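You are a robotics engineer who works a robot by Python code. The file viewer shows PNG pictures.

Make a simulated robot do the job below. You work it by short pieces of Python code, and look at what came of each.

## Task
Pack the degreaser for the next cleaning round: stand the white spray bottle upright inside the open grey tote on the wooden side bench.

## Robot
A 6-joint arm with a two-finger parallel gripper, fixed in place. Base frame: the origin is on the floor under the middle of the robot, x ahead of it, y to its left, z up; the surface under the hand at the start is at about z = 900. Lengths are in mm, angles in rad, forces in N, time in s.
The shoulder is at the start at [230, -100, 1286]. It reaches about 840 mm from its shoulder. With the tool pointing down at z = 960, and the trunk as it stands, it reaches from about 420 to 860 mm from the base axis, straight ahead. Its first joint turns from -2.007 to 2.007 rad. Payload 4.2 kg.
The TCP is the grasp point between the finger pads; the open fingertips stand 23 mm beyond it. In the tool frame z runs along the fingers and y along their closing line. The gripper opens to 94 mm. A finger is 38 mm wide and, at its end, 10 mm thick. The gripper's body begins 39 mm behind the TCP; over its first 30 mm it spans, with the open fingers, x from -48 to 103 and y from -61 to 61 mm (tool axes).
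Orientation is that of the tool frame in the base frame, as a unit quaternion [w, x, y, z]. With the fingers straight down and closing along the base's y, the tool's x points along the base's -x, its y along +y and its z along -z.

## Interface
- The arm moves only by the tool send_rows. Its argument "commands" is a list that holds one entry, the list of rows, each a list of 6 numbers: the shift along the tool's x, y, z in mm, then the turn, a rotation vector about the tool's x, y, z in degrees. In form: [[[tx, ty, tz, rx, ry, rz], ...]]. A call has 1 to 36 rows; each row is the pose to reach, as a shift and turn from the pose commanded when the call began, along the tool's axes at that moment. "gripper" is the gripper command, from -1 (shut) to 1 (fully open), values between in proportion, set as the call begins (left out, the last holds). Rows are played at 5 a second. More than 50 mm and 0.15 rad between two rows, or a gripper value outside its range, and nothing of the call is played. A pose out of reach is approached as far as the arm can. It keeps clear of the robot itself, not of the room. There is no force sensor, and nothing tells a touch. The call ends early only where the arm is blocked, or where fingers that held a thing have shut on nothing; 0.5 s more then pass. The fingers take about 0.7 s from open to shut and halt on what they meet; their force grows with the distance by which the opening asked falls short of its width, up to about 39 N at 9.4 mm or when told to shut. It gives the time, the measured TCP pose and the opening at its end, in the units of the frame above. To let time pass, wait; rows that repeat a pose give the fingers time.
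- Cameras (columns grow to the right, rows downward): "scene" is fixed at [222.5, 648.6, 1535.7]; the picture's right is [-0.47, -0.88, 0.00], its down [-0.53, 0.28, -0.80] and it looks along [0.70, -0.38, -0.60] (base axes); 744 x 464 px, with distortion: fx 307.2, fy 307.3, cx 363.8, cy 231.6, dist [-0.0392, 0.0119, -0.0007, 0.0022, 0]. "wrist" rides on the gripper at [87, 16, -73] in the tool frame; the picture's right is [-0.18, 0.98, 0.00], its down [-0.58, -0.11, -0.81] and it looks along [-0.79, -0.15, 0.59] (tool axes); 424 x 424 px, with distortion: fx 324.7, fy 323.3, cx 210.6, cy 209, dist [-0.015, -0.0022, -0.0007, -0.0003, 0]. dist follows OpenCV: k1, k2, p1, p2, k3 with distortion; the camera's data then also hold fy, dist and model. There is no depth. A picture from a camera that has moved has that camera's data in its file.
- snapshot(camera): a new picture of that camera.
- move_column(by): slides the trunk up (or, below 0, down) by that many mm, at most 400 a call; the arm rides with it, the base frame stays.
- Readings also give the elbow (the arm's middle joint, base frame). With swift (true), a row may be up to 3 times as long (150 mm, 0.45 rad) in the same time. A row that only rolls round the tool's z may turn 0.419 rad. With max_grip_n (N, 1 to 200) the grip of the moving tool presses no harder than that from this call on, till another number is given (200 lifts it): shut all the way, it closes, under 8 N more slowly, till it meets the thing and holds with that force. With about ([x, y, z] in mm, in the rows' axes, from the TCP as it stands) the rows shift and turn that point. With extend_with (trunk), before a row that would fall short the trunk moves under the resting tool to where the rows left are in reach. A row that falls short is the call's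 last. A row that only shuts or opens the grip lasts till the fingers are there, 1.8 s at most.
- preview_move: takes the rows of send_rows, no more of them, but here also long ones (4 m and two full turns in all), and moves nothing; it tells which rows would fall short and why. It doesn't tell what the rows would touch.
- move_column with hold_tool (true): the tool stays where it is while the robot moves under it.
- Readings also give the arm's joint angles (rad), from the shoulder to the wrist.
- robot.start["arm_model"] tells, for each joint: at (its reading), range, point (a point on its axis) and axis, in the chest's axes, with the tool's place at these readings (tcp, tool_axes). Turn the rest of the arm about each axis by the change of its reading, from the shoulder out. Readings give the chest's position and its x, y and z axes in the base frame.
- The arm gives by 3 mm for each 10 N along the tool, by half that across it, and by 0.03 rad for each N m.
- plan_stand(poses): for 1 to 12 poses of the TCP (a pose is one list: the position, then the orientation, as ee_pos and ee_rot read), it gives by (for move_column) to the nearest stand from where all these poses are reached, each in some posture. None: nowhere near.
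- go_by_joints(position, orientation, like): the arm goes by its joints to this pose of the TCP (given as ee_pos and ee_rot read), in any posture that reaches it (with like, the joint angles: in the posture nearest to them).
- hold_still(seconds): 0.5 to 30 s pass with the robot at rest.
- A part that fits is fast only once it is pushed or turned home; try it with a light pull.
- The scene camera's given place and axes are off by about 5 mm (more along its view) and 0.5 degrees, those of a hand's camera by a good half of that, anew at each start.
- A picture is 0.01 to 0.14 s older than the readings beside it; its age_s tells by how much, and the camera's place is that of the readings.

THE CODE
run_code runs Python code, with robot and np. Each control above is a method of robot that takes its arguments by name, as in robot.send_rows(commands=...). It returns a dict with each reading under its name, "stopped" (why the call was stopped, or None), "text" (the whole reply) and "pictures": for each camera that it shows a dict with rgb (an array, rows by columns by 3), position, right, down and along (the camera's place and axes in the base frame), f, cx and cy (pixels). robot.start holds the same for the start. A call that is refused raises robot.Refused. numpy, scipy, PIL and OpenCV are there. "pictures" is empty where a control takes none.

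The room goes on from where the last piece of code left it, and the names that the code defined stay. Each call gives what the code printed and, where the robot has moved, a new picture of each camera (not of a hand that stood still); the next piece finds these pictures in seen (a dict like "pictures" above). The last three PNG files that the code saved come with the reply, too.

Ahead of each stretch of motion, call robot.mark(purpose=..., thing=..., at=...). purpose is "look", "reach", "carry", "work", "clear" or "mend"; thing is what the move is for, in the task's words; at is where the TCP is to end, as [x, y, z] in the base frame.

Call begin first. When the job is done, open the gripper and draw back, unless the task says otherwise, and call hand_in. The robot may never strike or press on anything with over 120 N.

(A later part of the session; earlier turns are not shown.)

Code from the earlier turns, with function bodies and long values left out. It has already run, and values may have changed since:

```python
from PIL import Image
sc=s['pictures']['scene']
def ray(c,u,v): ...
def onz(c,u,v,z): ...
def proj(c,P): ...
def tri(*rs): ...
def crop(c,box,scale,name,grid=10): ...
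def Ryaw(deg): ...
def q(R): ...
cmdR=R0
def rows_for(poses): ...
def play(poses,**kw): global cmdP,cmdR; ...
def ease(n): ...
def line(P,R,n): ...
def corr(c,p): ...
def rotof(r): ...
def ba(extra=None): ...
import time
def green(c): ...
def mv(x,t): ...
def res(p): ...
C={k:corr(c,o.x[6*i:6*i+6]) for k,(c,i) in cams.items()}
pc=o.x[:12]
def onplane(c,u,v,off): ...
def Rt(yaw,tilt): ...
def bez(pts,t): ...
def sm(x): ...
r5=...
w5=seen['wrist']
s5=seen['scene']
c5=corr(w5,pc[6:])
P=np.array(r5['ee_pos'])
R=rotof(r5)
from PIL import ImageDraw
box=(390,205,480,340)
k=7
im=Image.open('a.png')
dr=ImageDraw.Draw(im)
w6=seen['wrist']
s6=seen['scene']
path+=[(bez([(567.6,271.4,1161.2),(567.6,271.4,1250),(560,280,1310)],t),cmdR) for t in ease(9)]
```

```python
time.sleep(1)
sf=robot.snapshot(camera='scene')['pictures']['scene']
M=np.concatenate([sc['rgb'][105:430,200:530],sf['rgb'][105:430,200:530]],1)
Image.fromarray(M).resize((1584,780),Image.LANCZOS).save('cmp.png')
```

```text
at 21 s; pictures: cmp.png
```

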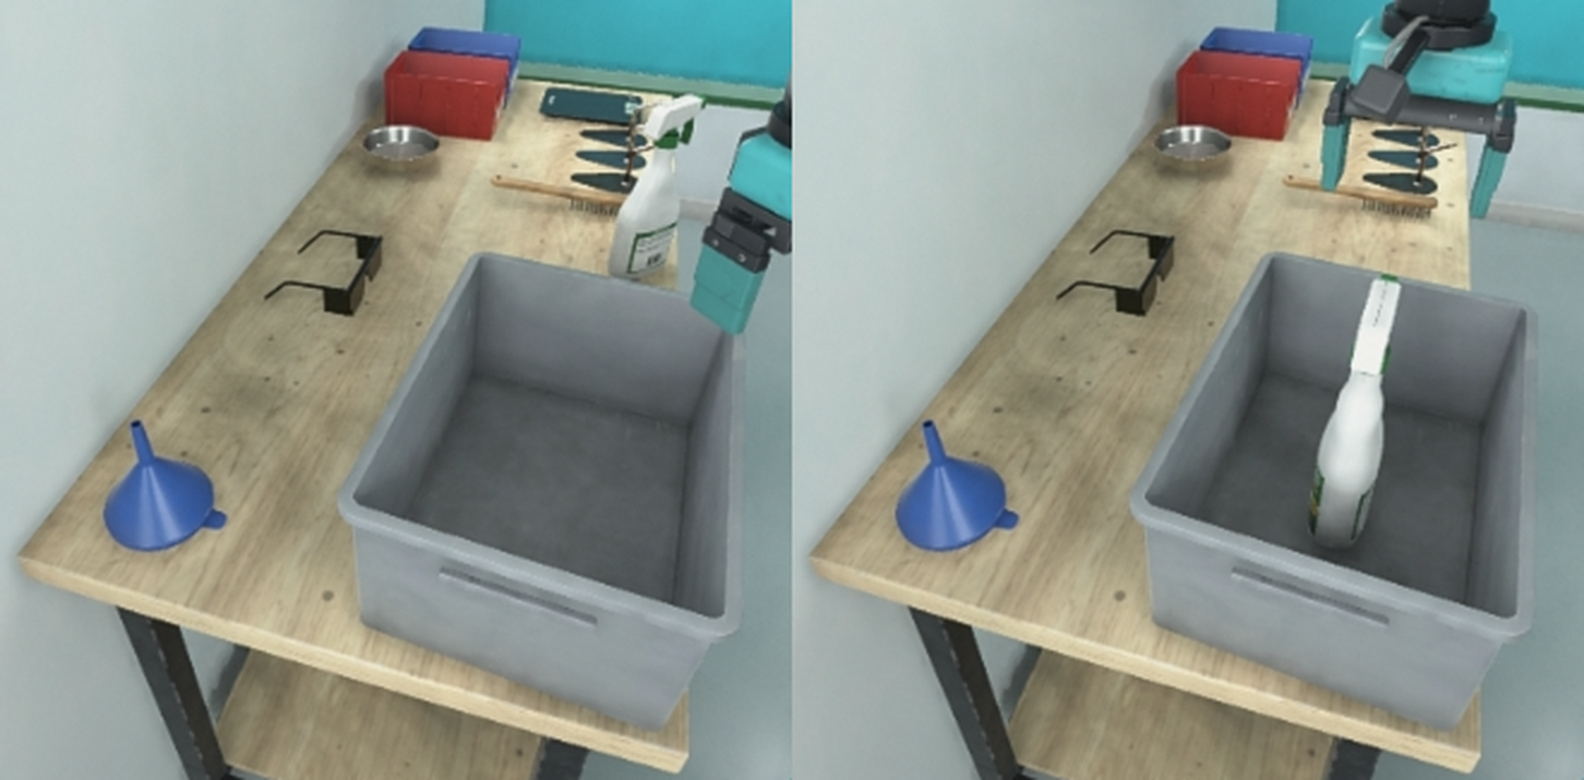

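Request:
hand_in()

```text
Handed in.
```

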